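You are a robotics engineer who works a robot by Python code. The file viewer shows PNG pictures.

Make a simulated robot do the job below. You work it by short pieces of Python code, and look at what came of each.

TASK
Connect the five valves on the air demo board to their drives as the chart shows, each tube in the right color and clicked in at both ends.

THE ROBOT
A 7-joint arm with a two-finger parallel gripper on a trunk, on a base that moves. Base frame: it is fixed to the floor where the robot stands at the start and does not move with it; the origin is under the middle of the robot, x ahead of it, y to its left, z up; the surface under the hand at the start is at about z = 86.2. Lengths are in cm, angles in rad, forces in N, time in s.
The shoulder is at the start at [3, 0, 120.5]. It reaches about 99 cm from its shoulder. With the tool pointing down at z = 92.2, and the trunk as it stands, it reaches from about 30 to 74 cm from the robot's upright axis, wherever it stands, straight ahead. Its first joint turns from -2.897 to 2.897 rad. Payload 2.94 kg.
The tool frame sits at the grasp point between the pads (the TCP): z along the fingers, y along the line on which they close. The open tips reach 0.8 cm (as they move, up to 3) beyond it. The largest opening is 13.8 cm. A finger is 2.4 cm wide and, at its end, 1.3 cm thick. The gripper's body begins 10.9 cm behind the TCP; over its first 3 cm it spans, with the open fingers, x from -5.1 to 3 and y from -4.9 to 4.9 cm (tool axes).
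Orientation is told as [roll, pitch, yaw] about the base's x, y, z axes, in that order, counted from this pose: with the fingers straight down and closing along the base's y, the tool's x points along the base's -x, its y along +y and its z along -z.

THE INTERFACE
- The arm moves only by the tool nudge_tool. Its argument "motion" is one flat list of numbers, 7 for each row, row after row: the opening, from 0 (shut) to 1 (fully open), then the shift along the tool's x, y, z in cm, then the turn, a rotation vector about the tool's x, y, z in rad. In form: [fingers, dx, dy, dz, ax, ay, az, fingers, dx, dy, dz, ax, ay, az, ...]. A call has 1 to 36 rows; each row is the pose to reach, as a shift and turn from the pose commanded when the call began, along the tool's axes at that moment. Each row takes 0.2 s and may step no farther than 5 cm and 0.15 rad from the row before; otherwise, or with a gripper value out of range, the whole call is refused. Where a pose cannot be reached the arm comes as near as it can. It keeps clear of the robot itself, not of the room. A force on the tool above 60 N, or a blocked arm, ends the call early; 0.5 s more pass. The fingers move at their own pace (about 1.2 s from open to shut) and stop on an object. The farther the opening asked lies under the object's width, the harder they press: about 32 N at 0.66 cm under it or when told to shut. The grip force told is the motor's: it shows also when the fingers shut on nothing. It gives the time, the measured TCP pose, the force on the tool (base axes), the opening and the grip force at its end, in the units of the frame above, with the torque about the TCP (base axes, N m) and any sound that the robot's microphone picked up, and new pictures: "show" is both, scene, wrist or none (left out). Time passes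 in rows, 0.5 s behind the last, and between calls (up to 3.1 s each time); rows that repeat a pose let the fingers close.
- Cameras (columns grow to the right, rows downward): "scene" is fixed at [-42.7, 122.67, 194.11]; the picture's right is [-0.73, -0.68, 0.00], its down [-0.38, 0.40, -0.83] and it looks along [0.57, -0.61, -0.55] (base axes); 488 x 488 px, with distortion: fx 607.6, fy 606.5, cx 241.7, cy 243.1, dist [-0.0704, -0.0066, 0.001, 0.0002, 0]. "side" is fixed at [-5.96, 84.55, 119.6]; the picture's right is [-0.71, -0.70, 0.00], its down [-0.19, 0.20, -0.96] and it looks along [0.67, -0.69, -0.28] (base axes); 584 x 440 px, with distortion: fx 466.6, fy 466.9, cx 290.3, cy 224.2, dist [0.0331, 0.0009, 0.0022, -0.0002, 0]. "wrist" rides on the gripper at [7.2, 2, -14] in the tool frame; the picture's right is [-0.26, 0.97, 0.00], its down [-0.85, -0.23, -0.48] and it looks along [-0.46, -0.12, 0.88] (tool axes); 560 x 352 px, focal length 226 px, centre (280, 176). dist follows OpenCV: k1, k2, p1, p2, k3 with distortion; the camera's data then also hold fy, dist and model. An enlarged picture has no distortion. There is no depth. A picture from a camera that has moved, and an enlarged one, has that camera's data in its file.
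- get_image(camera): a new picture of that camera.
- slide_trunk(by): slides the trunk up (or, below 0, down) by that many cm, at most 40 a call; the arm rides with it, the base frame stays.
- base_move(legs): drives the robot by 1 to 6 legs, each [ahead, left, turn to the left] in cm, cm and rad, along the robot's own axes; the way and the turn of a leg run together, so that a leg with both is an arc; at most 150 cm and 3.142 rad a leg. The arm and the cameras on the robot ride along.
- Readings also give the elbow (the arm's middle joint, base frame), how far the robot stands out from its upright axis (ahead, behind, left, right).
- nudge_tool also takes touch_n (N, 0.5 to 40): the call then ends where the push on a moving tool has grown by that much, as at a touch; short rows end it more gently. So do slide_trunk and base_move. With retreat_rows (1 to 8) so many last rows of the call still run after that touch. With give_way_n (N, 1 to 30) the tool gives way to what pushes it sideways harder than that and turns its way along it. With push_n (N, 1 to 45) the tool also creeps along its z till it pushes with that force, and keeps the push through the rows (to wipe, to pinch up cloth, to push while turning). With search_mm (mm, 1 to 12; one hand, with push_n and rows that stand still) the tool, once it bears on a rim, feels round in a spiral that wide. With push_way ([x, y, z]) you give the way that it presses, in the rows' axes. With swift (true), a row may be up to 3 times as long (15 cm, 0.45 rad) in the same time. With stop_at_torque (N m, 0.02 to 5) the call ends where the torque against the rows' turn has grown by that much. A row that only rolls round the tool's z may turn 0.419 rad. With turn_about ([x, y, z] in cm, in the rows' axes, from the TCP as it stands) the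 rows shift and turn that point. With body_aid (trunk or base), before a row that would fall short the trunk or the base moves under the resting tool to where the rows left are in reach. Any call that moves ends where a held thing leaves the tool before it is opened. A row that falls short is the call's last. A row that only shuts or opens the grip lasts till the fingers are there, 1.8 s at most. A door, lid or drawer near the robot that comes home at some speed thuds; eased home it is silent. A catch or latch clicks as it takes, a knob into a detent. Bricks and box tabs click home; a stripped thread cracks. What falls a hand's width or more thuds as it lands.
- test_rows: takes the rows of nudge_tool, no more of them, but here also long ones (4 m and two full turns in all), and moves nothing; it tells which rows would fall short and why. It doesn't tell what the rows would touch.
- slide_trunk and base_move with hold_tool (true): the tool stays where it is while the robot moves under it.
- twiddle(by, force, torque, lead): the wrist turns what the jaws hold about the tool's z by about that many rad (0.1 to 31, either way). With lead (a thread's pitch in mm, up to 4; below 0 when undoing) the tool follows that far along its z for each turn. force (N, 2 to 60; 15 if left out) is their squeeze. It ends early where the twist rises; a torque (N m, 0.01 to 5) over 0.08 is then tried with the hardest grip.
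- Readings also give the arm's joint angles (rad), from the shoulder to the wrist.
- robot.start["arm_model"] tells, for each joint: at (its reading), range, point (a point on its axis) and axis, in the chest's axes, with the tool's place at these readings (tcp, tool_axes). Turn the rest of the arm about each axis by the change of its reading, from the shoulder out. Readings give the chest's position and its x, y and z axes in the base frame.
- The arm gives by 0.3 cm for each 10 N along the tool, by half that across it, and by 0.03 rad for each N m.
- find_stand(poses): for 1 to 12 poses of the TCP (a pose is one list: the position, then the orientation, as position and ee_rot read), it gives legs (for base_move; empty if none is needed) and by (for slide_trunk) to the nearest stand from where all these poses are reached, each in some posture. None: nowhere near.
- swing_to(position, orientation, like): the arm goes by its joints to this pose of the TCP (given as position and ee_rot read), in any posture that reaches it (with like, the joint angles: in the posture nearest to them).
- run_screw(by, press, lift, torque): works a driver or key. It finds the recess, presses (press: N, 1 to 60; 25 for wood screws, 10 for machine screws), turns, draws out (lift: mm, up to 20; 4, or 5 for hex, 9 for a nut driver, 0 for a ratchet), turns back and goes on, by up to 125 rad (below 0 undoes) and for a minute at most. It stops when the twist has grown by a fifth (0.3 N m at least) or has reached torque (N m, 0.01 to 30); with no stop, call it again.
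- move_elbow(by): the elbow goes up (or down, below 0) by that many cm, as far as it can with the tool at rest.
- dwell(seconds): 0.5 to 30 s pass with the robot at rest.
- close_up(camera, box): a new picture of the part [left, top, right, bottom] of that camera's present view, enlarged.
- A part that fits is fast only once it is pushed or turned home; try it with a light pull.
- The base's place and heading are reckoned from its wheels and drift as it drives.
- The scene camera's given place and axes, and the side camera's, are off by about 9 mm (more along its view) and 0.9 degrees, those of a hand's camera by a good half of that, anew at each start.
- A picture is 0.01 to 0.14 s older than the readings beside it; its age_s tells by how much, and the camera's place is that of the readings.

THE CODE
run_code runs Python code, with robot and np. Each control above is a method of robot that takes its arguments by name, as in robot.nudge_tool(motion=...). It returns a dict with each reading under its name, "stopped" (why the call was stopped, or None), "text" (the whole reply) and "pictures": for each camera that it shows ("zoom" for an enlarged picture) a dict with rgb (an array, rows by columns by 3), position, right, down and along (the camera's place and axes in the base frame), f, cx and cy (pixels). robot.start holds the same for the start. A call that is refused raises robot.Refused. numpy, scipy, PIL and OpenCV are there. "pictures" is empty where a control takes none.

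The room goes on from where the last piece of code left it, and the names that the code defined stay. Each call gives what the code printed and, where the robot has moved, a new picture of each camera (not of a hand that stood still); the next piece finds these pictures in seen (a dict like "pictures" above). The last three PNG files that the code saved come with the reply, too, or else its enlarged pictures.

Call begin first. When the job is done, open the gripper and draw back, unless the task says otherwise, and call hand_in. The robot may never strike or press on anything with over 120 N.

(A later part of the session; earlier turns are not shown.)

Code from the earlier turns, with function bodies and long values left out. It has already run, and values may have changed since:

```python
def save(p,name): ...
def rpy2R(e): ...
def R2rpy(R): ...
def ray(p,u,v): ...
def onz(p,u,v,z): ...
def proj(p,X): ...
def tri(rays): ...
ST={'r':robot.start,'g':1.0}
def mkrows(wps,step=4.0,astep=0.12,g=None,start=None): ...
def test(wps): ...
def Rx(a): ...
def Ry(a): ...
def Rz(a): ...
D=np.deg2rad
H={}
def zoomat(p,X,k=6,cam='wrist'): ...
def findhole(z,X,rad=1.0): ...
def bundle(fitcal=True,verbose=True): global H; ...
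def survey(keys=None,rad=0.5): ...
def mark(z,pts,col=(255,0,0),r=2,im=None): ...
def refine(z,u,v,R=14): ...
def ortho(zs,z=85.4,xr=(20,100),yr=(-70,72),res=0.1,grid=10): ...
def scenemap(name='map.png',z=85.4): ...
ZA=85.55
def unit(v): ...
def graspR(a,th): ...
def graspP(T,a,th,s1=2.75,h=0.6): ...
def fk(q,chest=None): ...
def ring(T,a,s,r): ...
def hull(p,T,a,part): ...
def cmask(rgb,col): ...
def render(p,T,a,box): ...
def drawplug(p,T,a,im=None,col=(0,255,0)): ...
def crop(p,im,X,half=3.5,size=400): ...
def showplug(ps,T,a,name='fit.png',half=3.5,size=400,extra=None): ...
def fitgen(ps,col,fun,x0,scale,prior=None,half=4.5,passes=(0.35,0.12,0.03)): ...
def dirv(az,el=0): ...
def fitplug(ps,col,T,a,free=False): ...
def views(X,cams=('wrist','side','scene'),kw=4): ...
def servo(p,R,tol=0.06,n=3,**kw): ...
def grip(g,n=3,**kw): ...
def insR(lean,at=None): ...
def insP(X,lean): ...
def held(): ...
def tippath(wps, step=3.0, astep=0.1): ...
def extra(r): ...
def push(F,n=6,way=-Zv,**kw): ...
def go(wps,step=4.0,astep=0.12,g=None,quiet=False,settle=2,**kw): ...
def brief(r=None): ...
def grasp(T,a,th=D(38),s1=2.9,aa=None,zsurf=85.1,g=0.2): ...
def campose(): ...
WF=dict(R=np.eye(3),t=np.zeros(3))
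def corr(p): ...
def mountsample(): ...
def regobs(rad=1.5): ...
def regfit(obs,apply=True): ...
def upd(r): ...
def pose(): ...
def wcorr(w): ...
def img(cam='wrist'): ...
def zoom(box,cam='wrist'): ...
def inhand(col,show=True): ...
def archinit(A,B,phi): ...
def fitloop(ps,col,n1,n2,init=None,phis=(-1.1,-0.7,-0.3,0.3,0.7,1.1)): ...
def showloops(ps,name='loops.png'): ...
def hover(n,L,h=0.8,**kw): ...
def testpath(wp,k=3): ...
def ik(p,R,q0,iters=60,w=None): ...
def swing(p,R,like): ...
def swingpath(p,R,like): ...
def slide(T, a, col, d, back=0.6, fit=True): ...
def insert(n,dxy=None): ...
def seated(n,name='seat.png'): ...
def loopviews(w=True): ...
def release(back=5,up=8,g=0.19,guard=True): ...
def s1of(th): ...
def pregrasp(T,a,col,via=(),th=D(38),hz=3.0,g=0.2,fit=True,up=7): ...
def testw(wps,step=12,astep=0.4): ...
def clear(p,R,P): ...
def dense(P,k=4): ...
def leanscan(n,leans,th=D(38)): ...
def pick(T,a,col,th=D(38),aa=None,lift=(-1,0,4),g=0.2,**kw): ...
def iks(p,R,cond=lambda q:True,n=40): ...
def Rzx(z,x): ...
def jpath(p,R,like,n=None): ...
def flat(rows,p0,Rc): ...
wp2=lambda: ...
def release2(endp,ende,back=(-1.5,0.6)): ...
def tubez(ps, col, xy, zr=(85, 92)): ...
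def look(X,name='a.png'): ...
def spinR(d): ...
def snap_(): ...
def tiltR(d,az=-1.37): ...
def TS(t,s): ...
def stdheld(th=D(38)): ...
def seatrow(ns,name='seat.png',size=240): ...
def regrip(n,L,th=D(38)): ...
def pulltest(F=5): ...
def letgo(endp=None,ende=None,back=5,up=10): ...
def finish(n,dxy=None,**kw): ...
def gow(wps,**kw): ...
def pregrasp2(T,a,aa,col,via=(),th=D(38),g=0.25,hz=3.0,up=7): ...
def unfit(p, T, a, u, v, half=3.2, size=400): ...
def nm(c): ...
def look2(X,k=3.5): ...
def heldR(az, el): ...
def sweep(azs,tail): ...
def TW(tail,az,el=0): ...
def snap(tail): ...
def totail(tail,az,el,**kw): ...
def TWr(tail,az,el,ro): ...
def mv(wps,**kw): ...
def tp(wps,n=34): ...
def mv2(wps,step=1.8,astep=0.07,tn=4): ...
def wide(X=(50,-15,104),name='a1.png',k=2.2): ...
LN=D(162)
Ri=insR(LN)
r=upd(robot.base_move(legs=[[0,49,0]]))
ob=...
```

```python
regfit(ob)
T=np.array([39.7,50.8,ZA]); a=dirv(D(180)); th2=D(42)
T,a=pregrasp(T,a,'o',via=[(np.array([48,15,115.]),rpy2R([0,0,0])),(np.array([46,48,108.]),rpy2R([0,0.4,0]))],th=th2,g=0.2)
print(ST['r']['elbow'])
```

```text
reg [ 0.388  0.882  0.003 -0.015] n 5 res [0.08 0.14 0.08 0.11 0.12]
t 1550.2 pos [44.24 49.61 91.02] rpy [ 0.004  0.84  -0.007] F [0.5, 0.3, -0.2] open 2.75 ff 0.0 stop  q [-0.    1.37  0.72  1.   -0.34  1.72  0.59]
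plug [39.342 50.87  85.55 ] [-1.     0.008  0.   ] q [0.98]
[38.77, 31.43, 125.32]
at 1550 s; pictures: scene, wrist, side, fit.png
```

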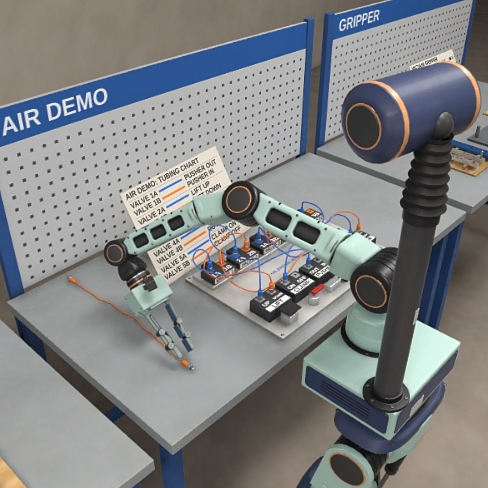

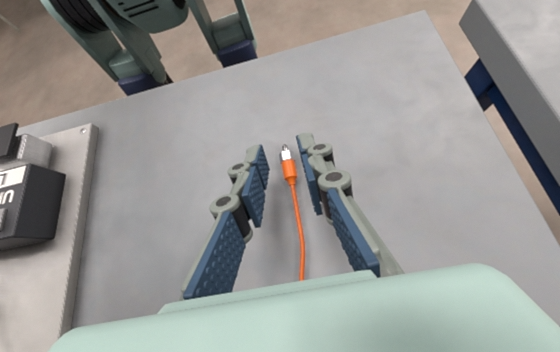

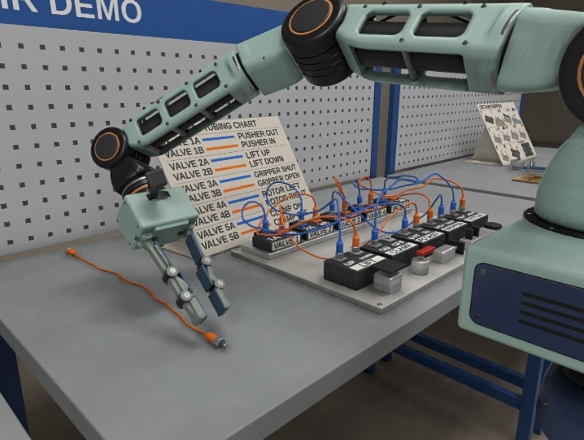

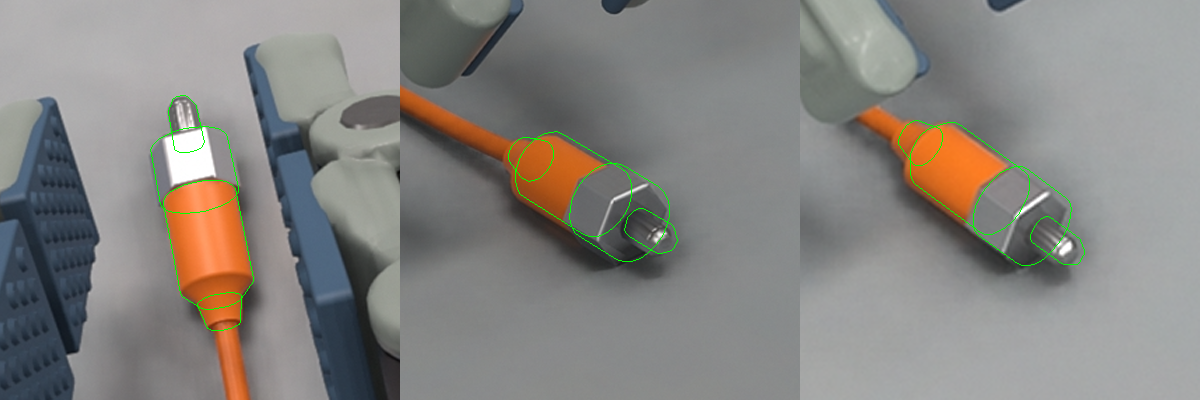

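```python
pick(T,a,'o',th=th2,lift=(-1,0,4))
mv2([TW([37,52,98],180,-12),TW([36,53,112],183,-28)],step=1.5)
zs=scenemap()
```

```text
touch True C1 [42.208 50.811 84.983] want [42.328 50.845 85.1  ]
t 1556.9 pos [43.7  49.68 87.84] rpy [ 0.003  0.838 -0.016] F [0.0, -0.1, -0.2] open 1.29 ff 31.9 stop  q [-0.01  1.42  0.69  0.98 -0.35  1.67  0.58]
in hand [1.138 0.033 4.651] [ 0.669 -0.001  0.743]
inhand shift [0.012 0.02 ] [0.8] {'T': array([1.246, 0.   , 4.58 ]), 'a': array([0.669, 0.   , 0.743]), 'col': 'o'}
t 1568.8 pos [ 35.51  51.99 113.89] rpy [-0.004  0.351  0.035] F [0.1, -1.1, -0.4] open 1.29 ff 31.7 stop  q [ 0.22  0.51  0.98  1.73 -0.2   1.4   0.76]
at 1569 s; pictures: scene, wrist, side, ih.png, map.png
```

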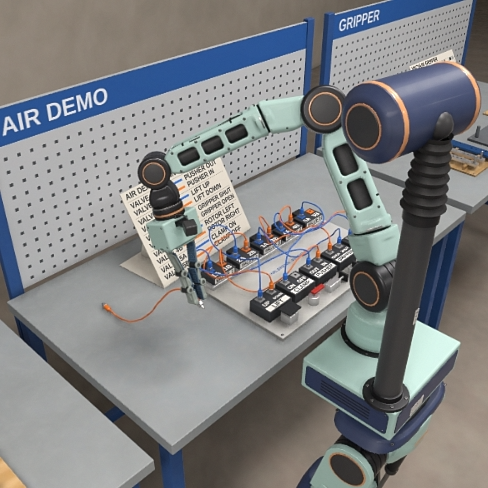

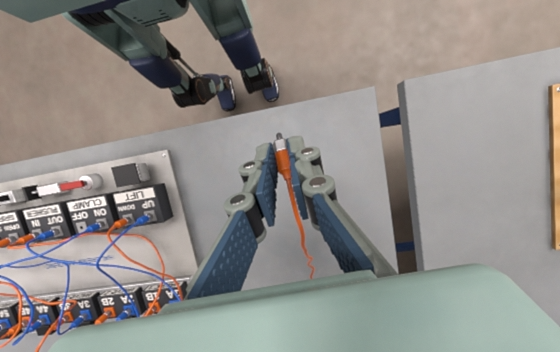

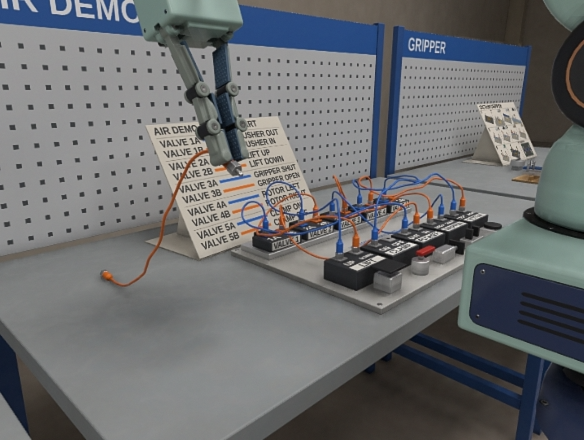

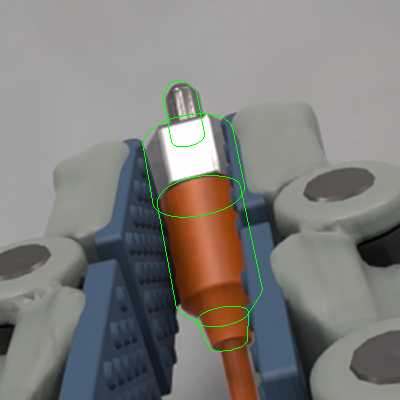

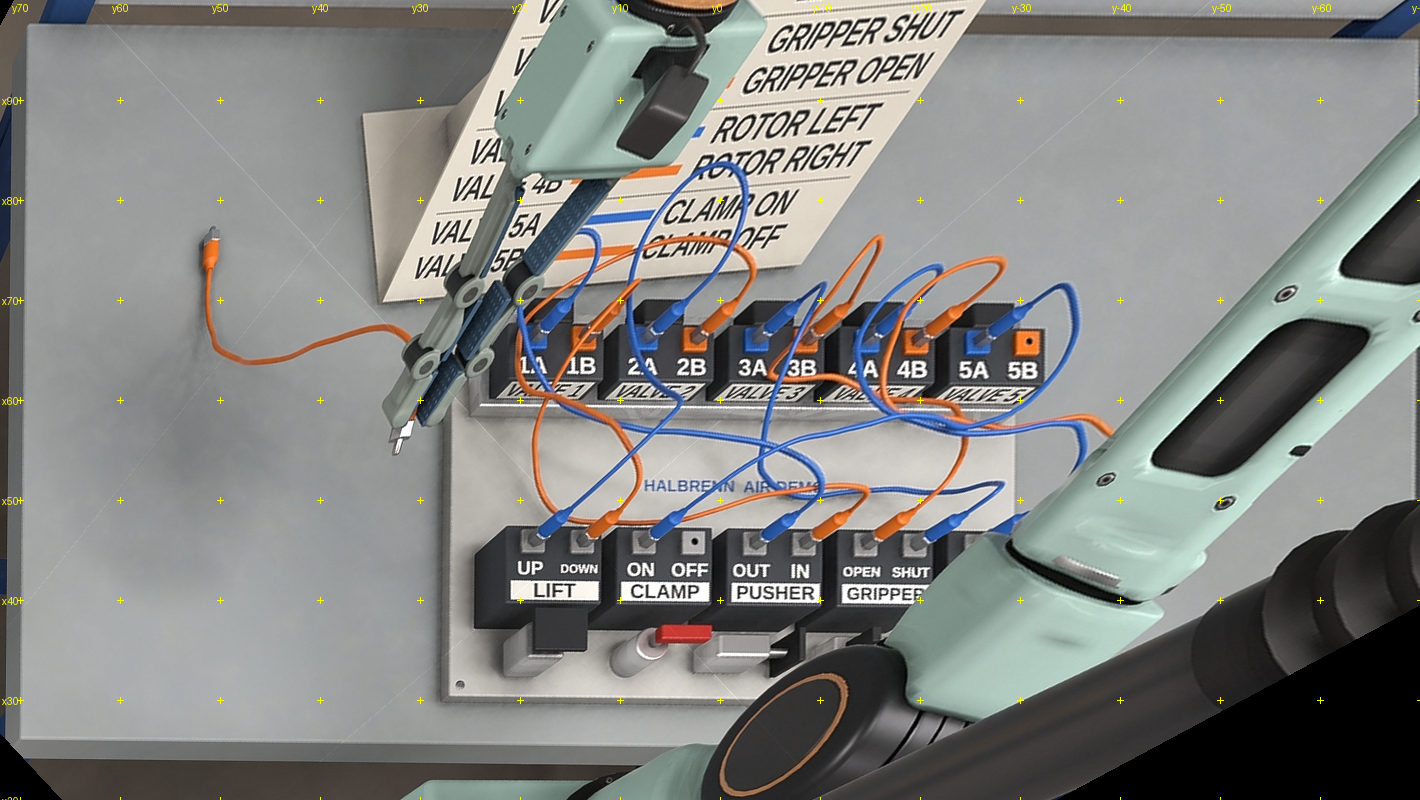

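```python
mv2([TW([33,54,119.5],185,-30)],step=1.2)
for ln in (185,195,205,215):
    Ri=insR(D(ln))
    print(ln,tp([TW([35,36,115],200,-35),TW([39,21,110],210,-50),TW([41.5,11,106],ln,-72),(H['OFF']+[-0.3,0,8],Ri),(H['OFF']+[0,0,-1],Ri)]))
wide((55,40,95),k=1.8)
```

```text
t 1572.9 pos [ 32.19  52.74 121.63] rpy [0.008 0.314 0.08 ] F [-0.1, 0.1, -0.4] open 1.29 ff 32.3 stop  q [ 0.3   0.34  1.09  1.7  -0.09  1.52  0.72]
185 True
195 True
205 True
215 True
at 1573 s; pictures: scene, wrist, side, a1.png
```

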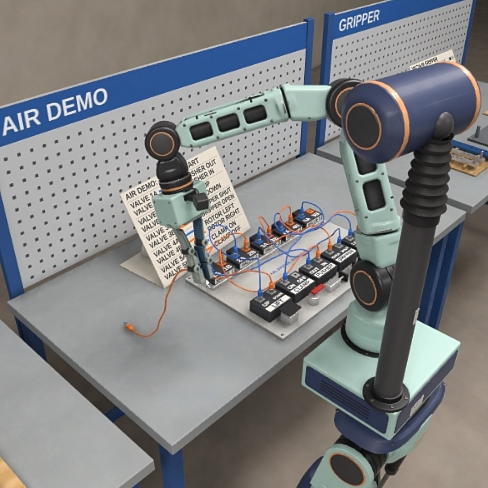

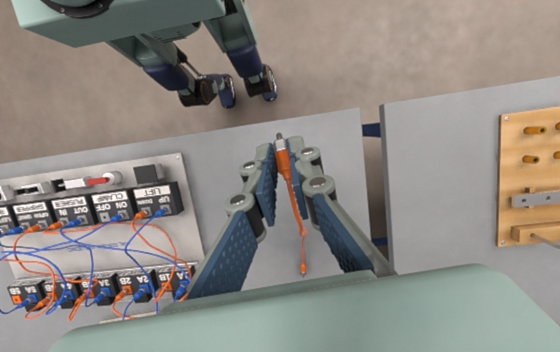

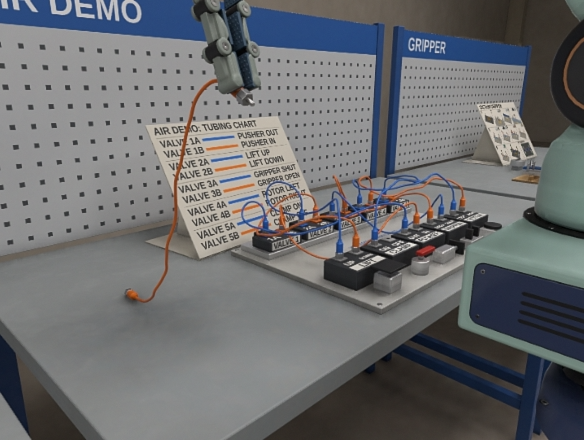

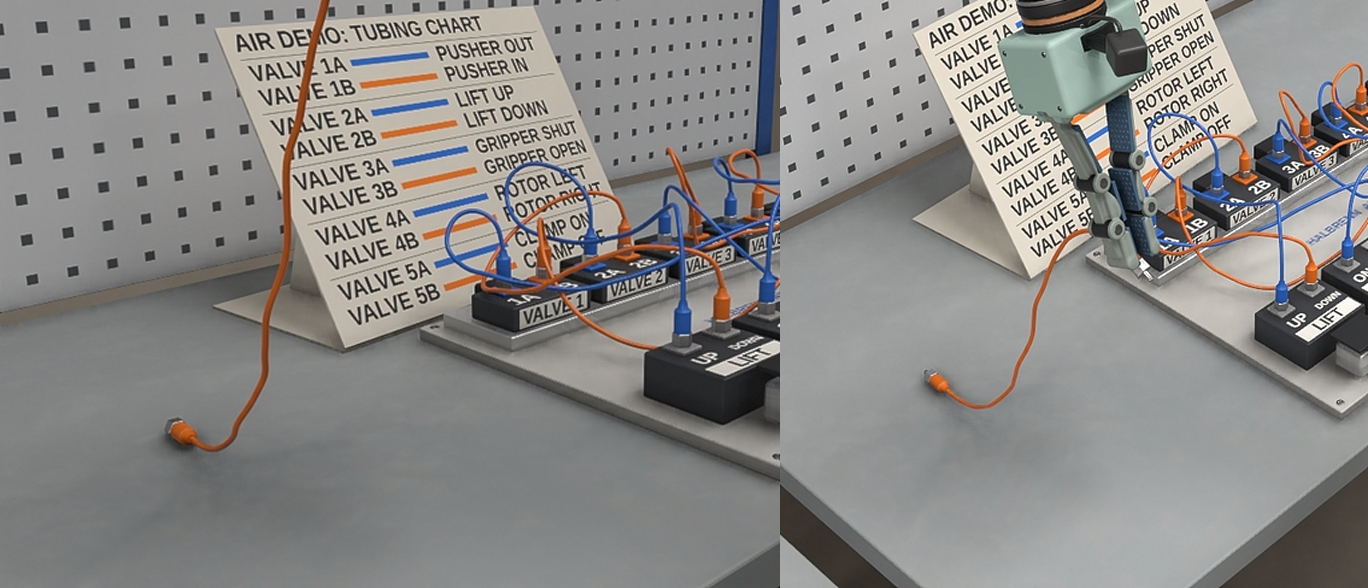

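```python
LN=D(200); Ri=insR(LN)
try: mv2([TW([35,36,115],200,-35),TW([39,21,110],210,-50),TW([41.5,11,106],200,-72),(H['OFF']+[-0.3,0,8],Ri)],step=1.3,astep=0.06)
finally: wide((50,25,95),k=2.0)
```

```text
t 1595.2 pos [ 39.64   5.94 102.5 ] rpy [ 0.    -0.734  0.344] F [-0.2, 0.2, 0.0] open 1.29 ff 32.2 stop  q [ 1.82  0.63  0.98  2.29  0.62  0.34 -1.92]
at 1595 s; pictures: scene, wrist, side, a1.png
```

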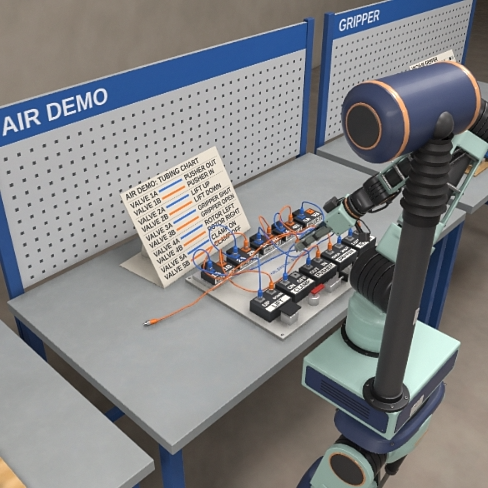

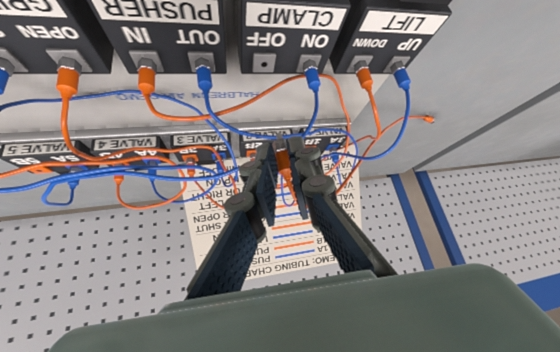

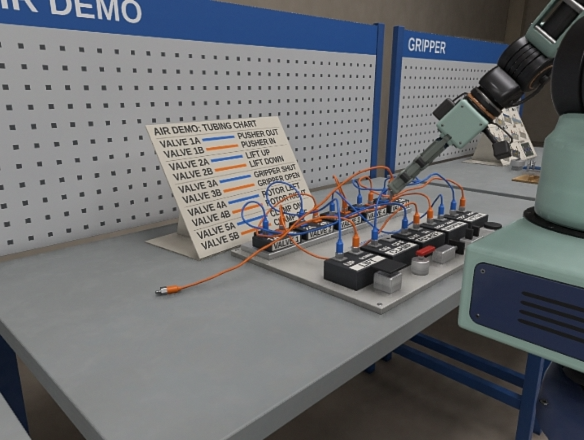

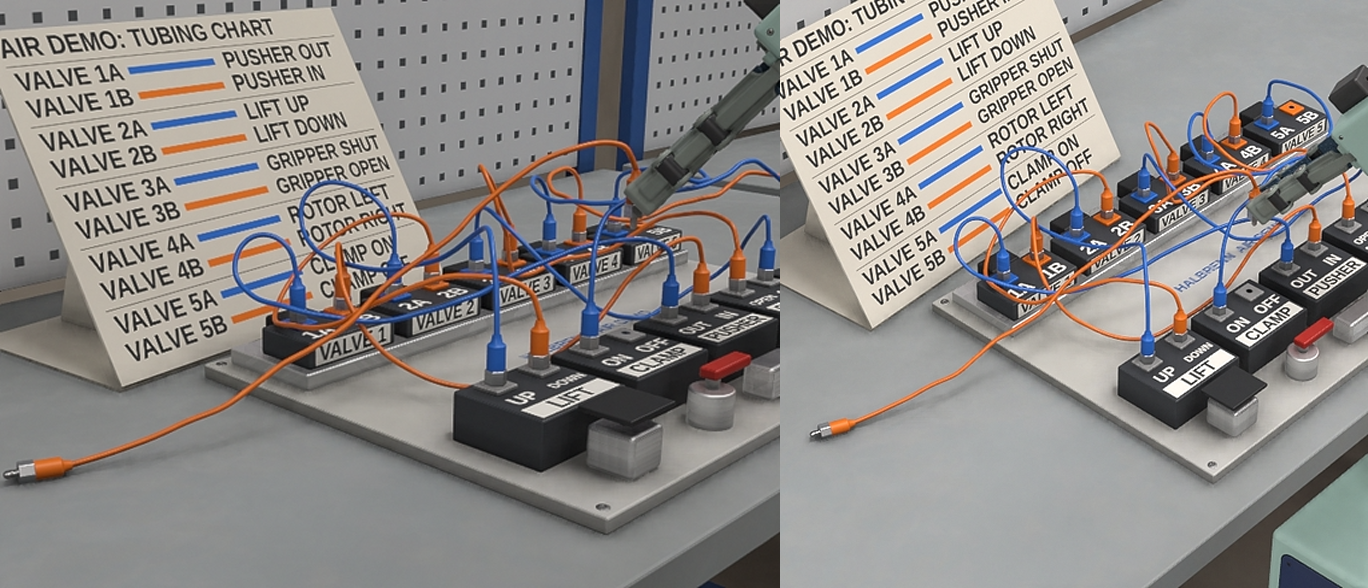

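```python
wp=tippath([(H['OFF']+[-0.3,0,4],Ri),(H['OFF']+[0,0,2.5],Ri)],step=0.6); assert testpath(wp)
r=go(wp,touch_n=4); assert not r['stopped']
ps=hover('OFF',LN,h=0.9)
```

```text
t 1597.9 pos [39.76  6.1  97.06] rpy [ 0.001 -0.732  0.345] F [-0.3, 0.4, -0.2] open 1.29 ff 32.0 stop  q [ 1.77  0.82  0.92  2.28  0.57  0.2  -1.99]
tip-hole [0.065 0.025 0.861] [-0.001 -0.    -1.   ] F [-0.1, 0.9, -0.4]
at 1600 s; pictures: scene, wrist, side, fit.png
```

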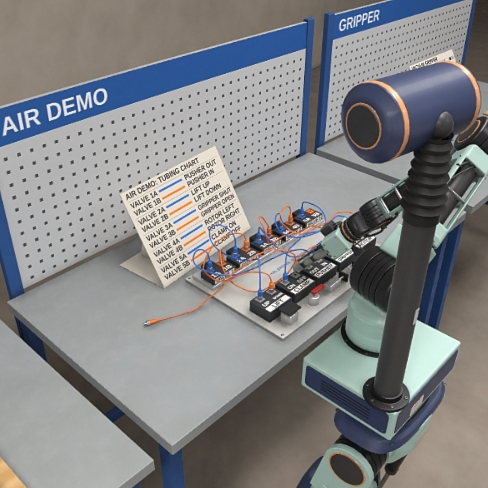

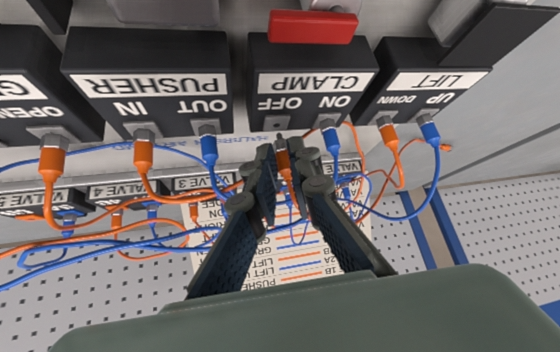

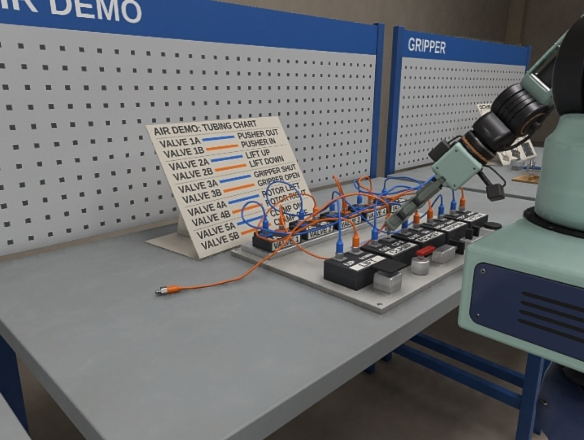

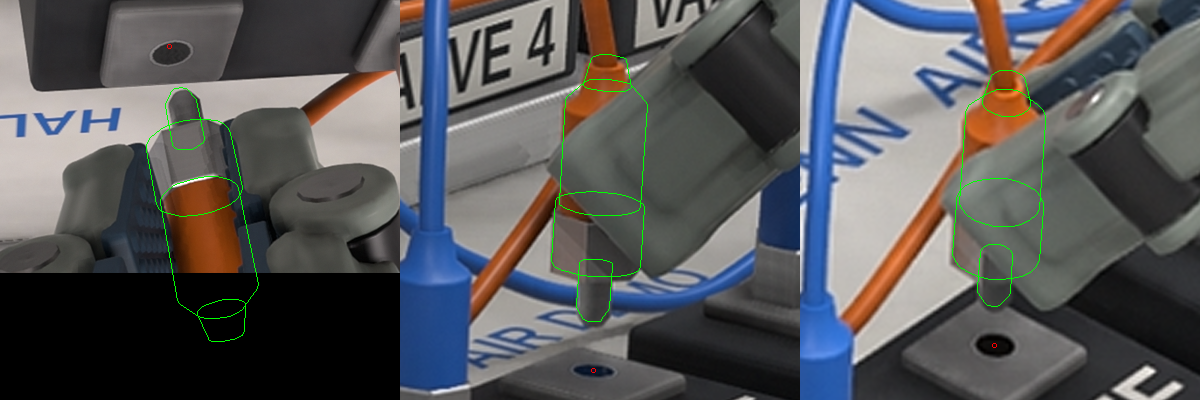

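```python
finish('OFF',(-0.03,0.0),endp=(39,5,113),ende=(0,0,0.3))
```

```text
touch at [ 0.121 -0.087 -0.298] [0.3, -0.4, -0.4]
push 7 tip [42.124  7.813 89.778] F [-0.8, -0.7, 6.1] open 1.29 ['mean force: [-0.06, -0.35, 5.6]']
push 17 tip [42.024  7.866 89.303] F [-0.8, -0.2, 16.3] open 1.29 ['mean force: [-0.52, -0.71, 11.91]', 'heard: snap']
SNAP [-0.001  0.06  -0.83 ]
push 2 tip [42.022  7.856 89.312] F [-0.4, -0.6, 2.7] open 1.29 ['mean force: [-1.1, -0.7, 6.02]']
push 5 tip [42.05   7.905 89.325] F [-2.5, -1.5, -7.9] open 1.29 ['mean force: [0.77, -1.51, -5.31]']
PULL [0.77, -1.51, -5.31] rise 0.01 held
push 1.5 tip [42.063  7.899 89.33 ] F [-1.2, -0.6, 3.5] open 1.29 ['mean force: [-0.34, -1.85, 2.15]']
t 1611.7 pos [39.68  6.05 93.34] rpy [-0.005 -0.739  0.347] F [-0.5, -0.2, 0.6] open 2.63 ff 0.1 stop  q [ 1.76  0.95  0.88  2.27  0.51  0.11 -2.03]
t 1621.1 pos [ 38.91   3.9  113.04] rpy [0.002 0.009 0.287] F [0.5, -0.4, 0.5] open 2.63 ff 0.0 stop  q [ 0.93  0.27  0.39  1.84 -0.12  1.06 -0.8 ]
at 1621 s; pictures: scene, wrist, side, seat.png
```

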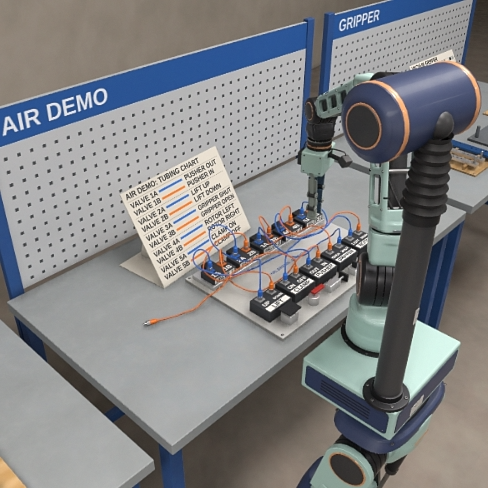

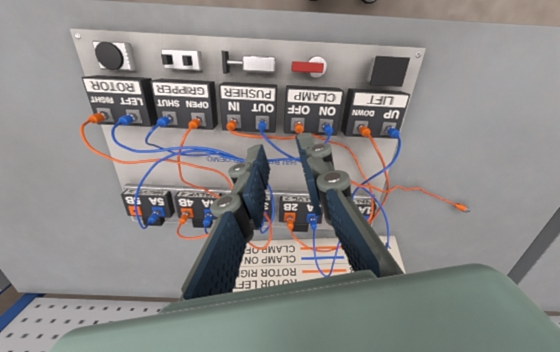

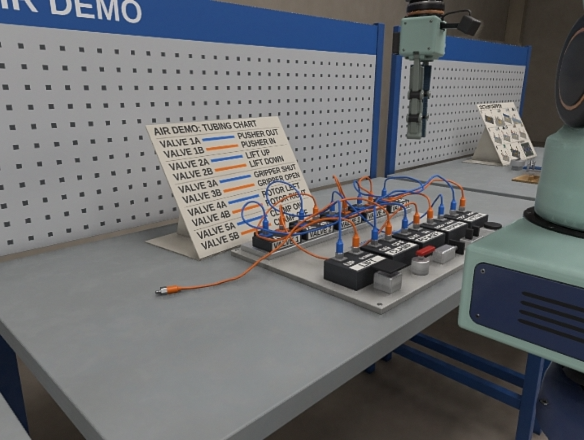

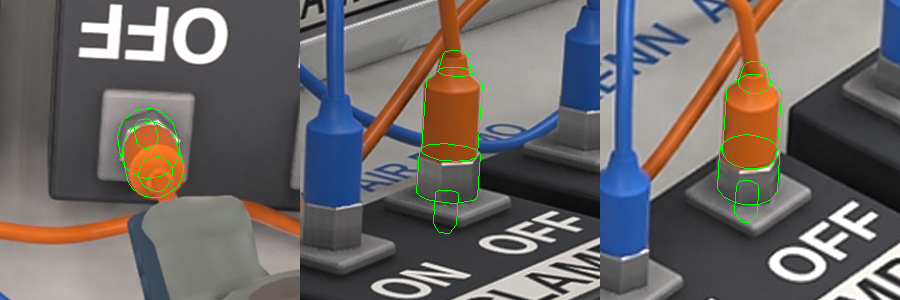

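```python
gow([(np.array([46,30,115.]),rpy2R([0,0,0]))],g=0.8)
r=upd(robot.base_move(legs=[[0,-46,0]])); print(extra(r),r['robot x, y, heading']); upd(robot.dwell(seconds=0.5)); brief()
ob=[]
for P,e in (([58,-24,112],[0,0,0]),([62,-28,108],[0,-0.2,0.8]),([63,-32,106],[0,-0.5,1.6]),([63,-27,108],[0,0,0])):
    P=np.array(P,float); pp,RR=pose()
    gow([(P,rpy2R(e))],settle=4,quiet=True); o=regobs(); print([x[0] for x in o]); ob+=o
for n,o,d in ob:
    X=o+d*(H[n][2]-o[2])/d[2]; print(n,(H[n]-X).round(2),d.round(2))
w=img(); z=zoomat(w,H['5B']+[-2,0,3],2.2); save(z['rgb'],'a2.png')
zs=scenemap()
```

```text
t 1623.1 pos [ 45.98  29.1  114.98] rpy [-0.001 -0.004 -0.004] F [-0.1, 0.6, -0.6] open 11.02 ff 0.0 stop  q [ 0.46  0.22  0.52  1.86 -0.12  1.09  0.1 ]
[] [-0.77, -16.31, -0.017]
t 1628.1 pos [ 45.3  -17.09 114.96] rpy [ 0.001 -0.003 -0.009] F [0.0, -0.7, 0.4] open 11.02 ff 0.1 stop  q [ 0.46  0.22  0.52  1.86 -0.12  1.09  0.1 ]
['5B']
['5B']
['5B']
['5B']
5B [ 0.12 -0.04  0.  ] [ 0.27 -0.06 -0.96]
5B [0.15 0.08 0.  ] [ 0.22  0.29 -0.93]
5B [ 0.18 -0.07  0.  ] [-0.02  0.64 -0.77]
5B [ 0.18 -0.    0.  ] [ 0.16  0.03 -0.99]
at 1638 s; pictures: scene, wrist, side, a2.png, map.png
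```

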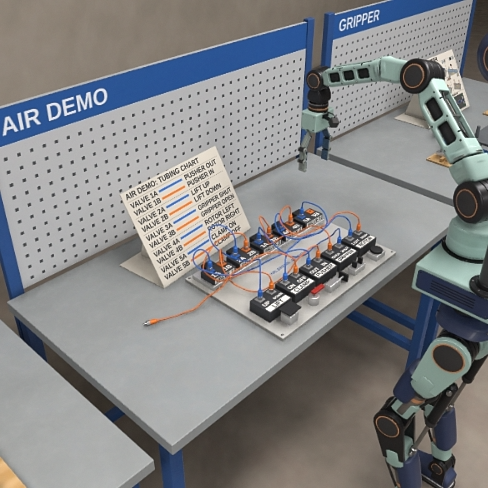

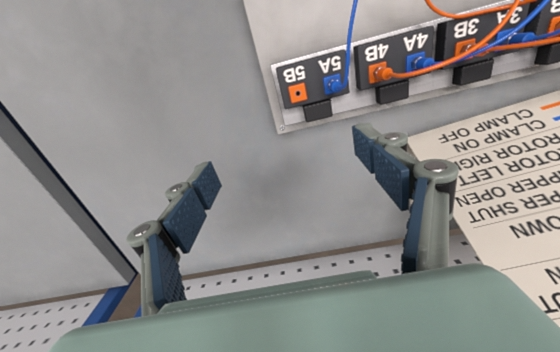

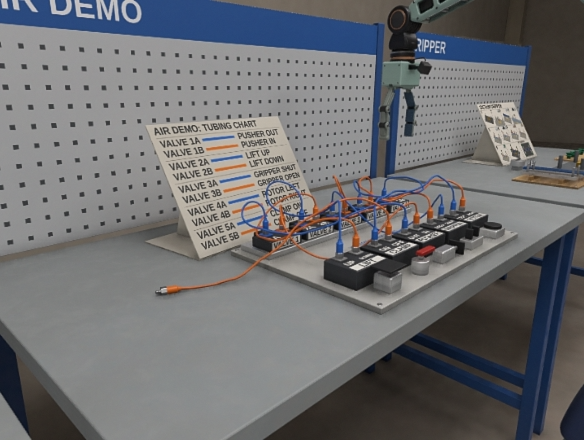

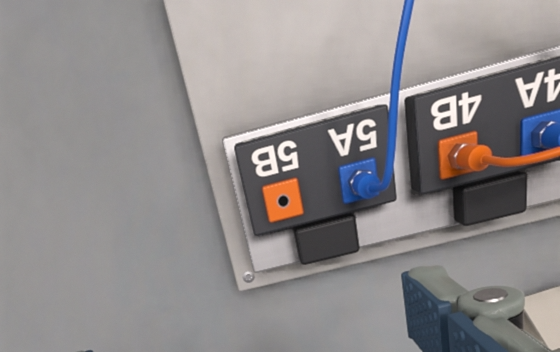

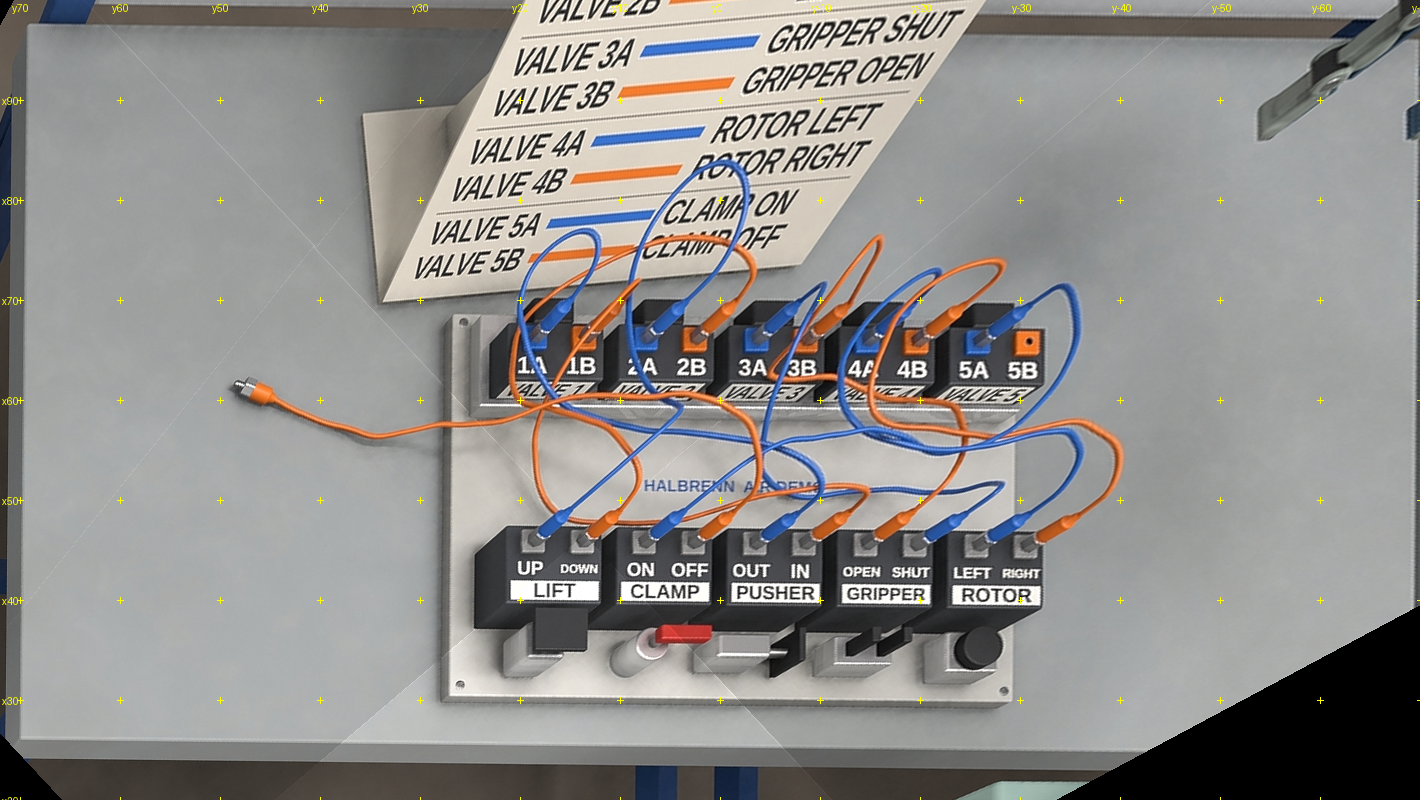

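```python
WF['t']=WF['t']+np.array([0.16,0,0])
T=np.array([61.7,48.7,ZA]); a=dirv(D(72)); th2=D(44)
pg,Rg=graspP(T,a,th2,s1of(th2),h=0.45); print(pg,R2rpy(Rg))
via=[(np.array([56,-18,117.]),rpy2R([0,0.2,1.2])),(np.array([56,6,117.]),rpy2R([0,0.6,2.4])),(np.array([60,28,113.]),rpy2R([0,0.8,3.3]))]
wps=via+[(pg+[0,0,16],Rg),(pg+[0,0,3],Rg),(pg-[0,0,0.5],Rg)]
ok=testw(wps,4,0.15); print(ok)
iks(pg,Rg,n=16)
if ok: gow(via+[(pg+[0,0,16],Rg)],step=3,astep=0.08,g=0.2); print(ST['r']['elbow'])
```

```text
[60.371 44.611 87.978] [ 0.     0.803 -1.885]
26 would fall short: row 22, 23, 24, 25, 26 (row 22: joint 7 at its end (1 is at the shoulder); short by 1.8 cm and 0.14 rad; another posture of the arm reaches the last pose; with body_aid the robot looks for a place from which the rows are in reach)
False
[-1.    1.51 -0.86  0.85 -1.2  -0.82 -1.51] elbow [ 25.  13. 121.]
[-0.74  1.37 -0.15  0.85  1.29  0.52  1.61] elbow [ 30.   8. 125.]
[-0.64  1.36  0.1   0.85 -2.18 -0.42 -1.43] elbow [ 32.   6. 125.]
[-0.57  1.38  0.25  0.85  0.72  0.37  1.82] elbow [ 33.   5. 125.]
[-0.46  1.42  0.54  0.85  0.16  0.32  2.14] elbow [ 34.   2. 123.]
[-0.35  1.51  0.88  0.85 -0.58  0.35  2.58] elbow [ 36.  -0. 121.]
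at 1638 s; pictures: scene, wrist, side
```

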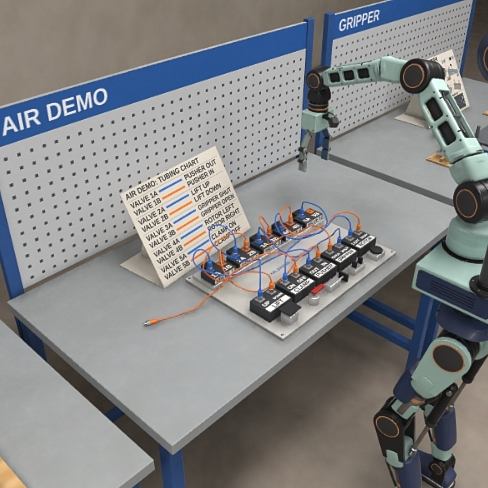

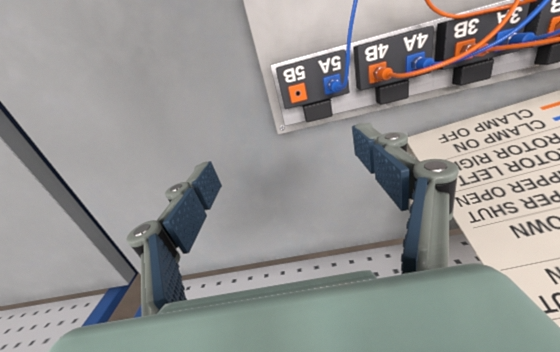

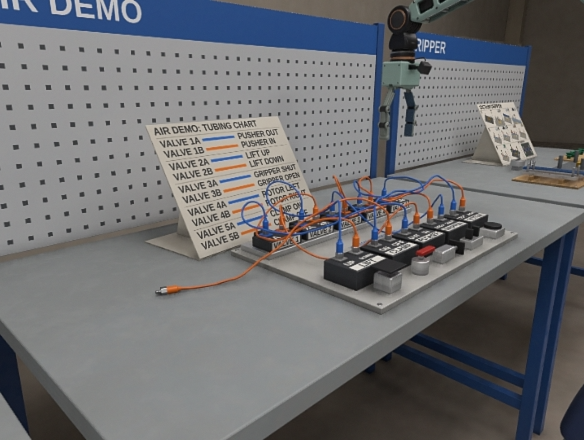

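```python
res=[]
for pit in (1.1,1.25,1.4):
    via=[(np.array([56,-18,117.]),rpy2R([0,0.2,1.2])),(np.array([58,4,117.]),rpy2R([0,0.8,2.4])),(np.array([62,26,114.]),rpy2R([0,pit,3.2])),(np.array([61,40,110.]),rpy2R([0,pit,4.1]))]
    wps=via+[(pg+[0,0,14],Rg),(pg+[0,0,3],Rg),(pg-[0,0,0.5],Rg)]
    print(pit,testw(wps,5,0.18))
```

```text
1.1 True
1.25 True
1.4 True
at 1638 s; pictures: scene, wrist, side
```

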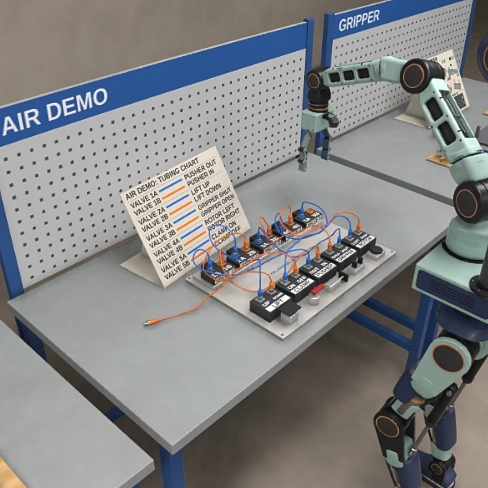

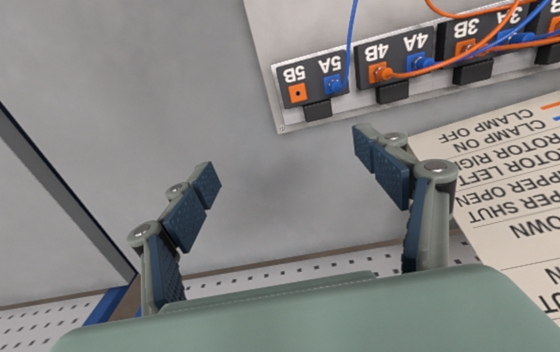

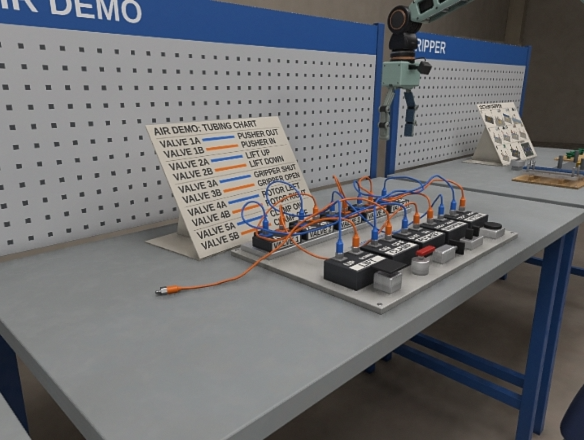

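```python
pit=1.1
via=[(np.array([56,-18,117.]),rpy2R([0,0.2,1.2])),(np.array([58,4,117.]),rpy2R([0,0.8,2.4])),(np.array([62,26,114.]),rpy2R([0,pit,3.2])),(np.array([61,40,110.]),rpy2R([0,pit,4.1]))]
gow(via[:2],step=3,astep=0.1,g=0.2); print(ST['r']['elbow'])
gow(via[2:3],step=2.5,astep=0.07); print(ST['r']['elbow'])
gow(via[3:]+[(pg+[0,0,14],Rg)],step=2,astep=0.06); print(ST['r']['elbow'])
print(testw([(pg+[0,0,3],Rg),(pg-[0,0,0.5],Rg)],2,0.1))
```

```text
t 1644.2 pos [ 57.51   2.95 116.91] rpy [0.007 0.8   2.391] F [-0.3, -0.4, 0.2] open 2.71 ff 0.1 stop  q [-0.21  0.6   0.67  1.59 -1.22  1.35 -1.13]
[23.74, -9.72, 149.11]
t 1647.2 pos [ 61.73  24.71 113.96] rpy [ 0.008  1.103 -3.077] F [-0.1, 0.4, 0.4] open 2.71 ff 0.2 stop  q [-0.42  0.75  0.62  1.65 -1.92  0.99 -1.07]
[25.85, -4.13, 145.21]
t 1652.6 pos [ 60.22  43.41 102.17] rpy [-0.009  0.808 -1.898] F [-0.7, -0.8, -0.2] open 2.71 ff 0.0 stop  q [-0.61  1.09  0.17  0.97 -2.48 -0.5  -1.12]
[29.8, 3.35, 134.07]
True
at 1653 s; pictures: scene, wrist, side
```

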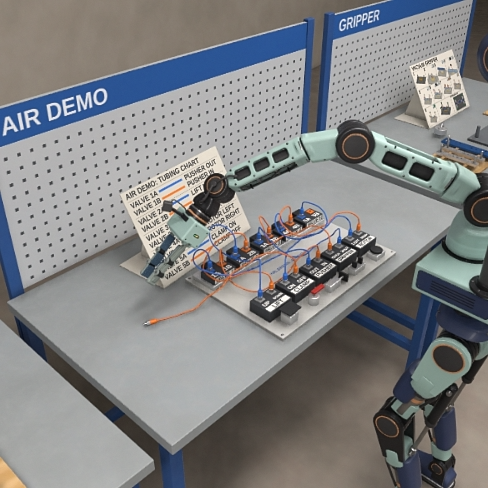

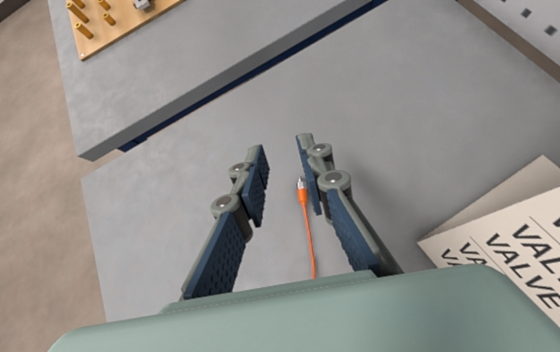

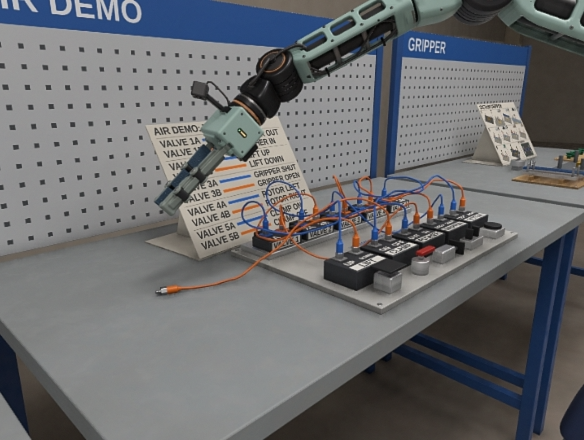

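```python
T,a=pregrasp(T,a,'o',th=th2,g=0.2); print(np.degrees(np.arctan2(a[1],a[0])),ST['r']['elbow'])
wide((56,32,95),k=2.6)
```

```text
t 1654.1 pos [60.29 43.27 91.  ] rpy [ 0.004  0.801 -1.894] F [-0.6, 0.2, 0.3] open 2.71 ff 0.1 stop  q [-0.6   1.3   0.2   0.9  -2.35 -0.4  -1.33]
plug [61.942 48.644 85.55 ] [0.391 0.92  0.   ] q [0.99]
66.97293077159921 [31.46, 4.08, 127.3]
at 1654 s; pictures: scene, wrist, side, fit.png, a1.png
```

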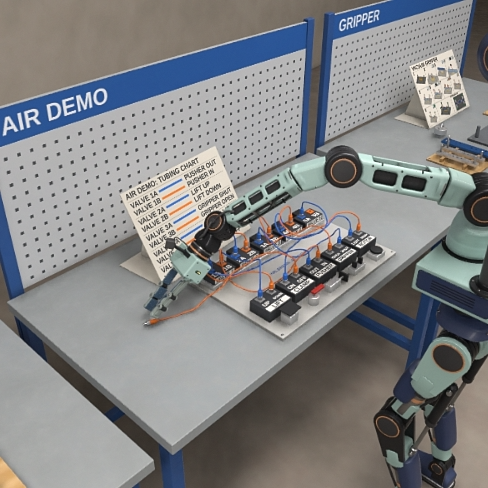

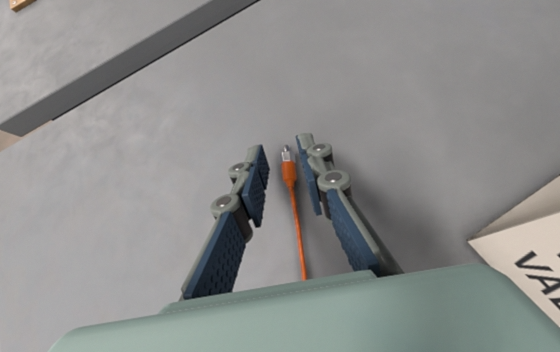

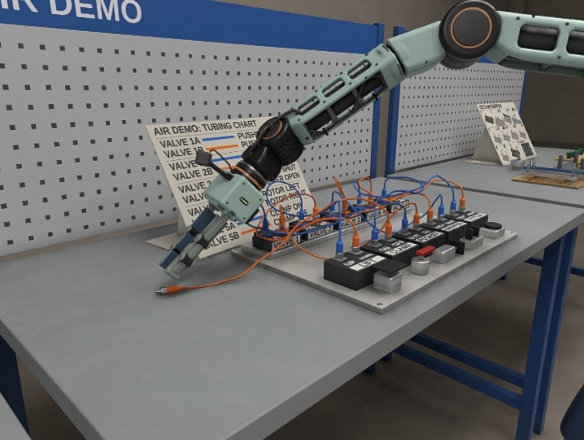

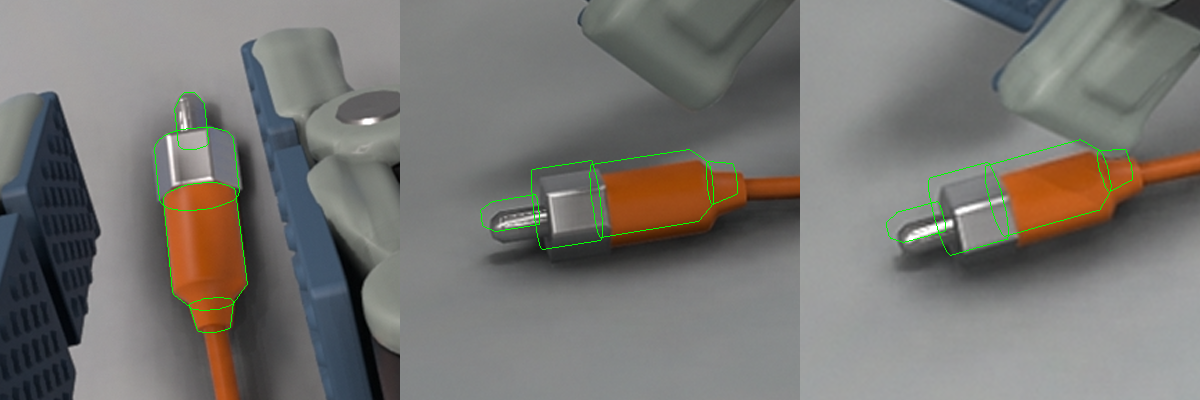

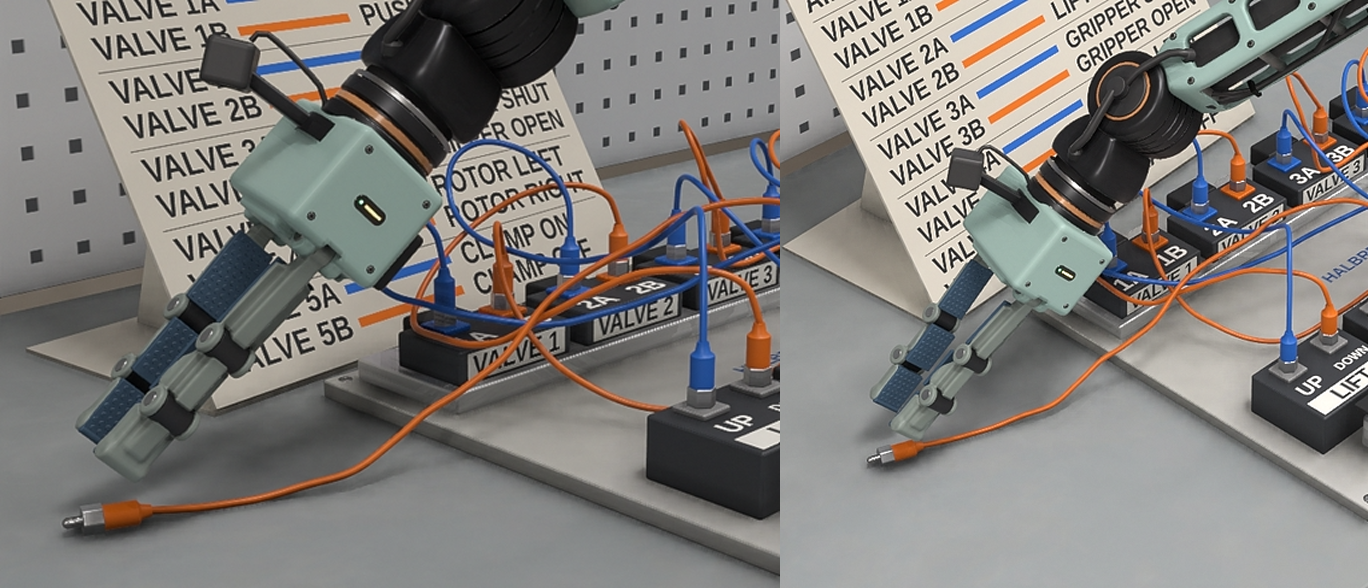

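```python
pg,Rg=graspP(T,a,th2,s1of(th2),h=0.45); assert testw([(pg+[0,0,0.5],Rg),(pg-[0,0,0.5],Rg)],1,0.1)
pick(T,a,'o',th=th2,lift=(-0.8,-1.8,4))
A1=[TW([58.5,40,99],60,14),TW([58,35,107],40,20),TW([58,29,113],5,16)]
A2=[TW([56,20,119],-25,-10),TW([54,8,125],-52,-38)]
for ln in (-70,-80,-90,-100):
    Ri=insR(D(ln))
    A3=[TW([56,-7,122],-65,-50),TW([59,-18,111],ln,-68),(H['5B']+[-0.3,0.3,7],Ri)]
    print(ln,tp(A1+A2+A3+[(H['5B']+[0,0,-1],Ri)],36))
```

```text
touch True C1 [60.842 45.668 85.088] want [60.75  45.839 85.1  ]
t 1659.7 pos [60.36 43.4  87.83] rpy [ 0.001  0.803 -1.984] F [0.0, 0.1, 0.6] open 1.32 ff 32.5 stop  q [-0.62  1.34  0.21  0.92 -2.31 -0.28 -1.32]
in hand [ 1.334 -0.187  4.629] [ 0.695 -0.003  0.719]
inhand shift [-0.083  0.031] [0.78] {'T': array([1.376, 0.   , 4.489]), 'a': array([0.695, 0.   , 0.719]), 'col': 'o'}
  fail at [ 61.1 -24.2  91.8] [ 0.   -0.77  1.92] would fall short: row 35, 36 (row 35: the arm is stretched; short by 2.0 cm and 0.0 rad; no clear posture reaches the last pose from here; it does with the base 10.0 cm a
-70 False
-80 True
-90 True
-100 True
at 1661 s; pictures: scene, wrist, side, ih.png
```

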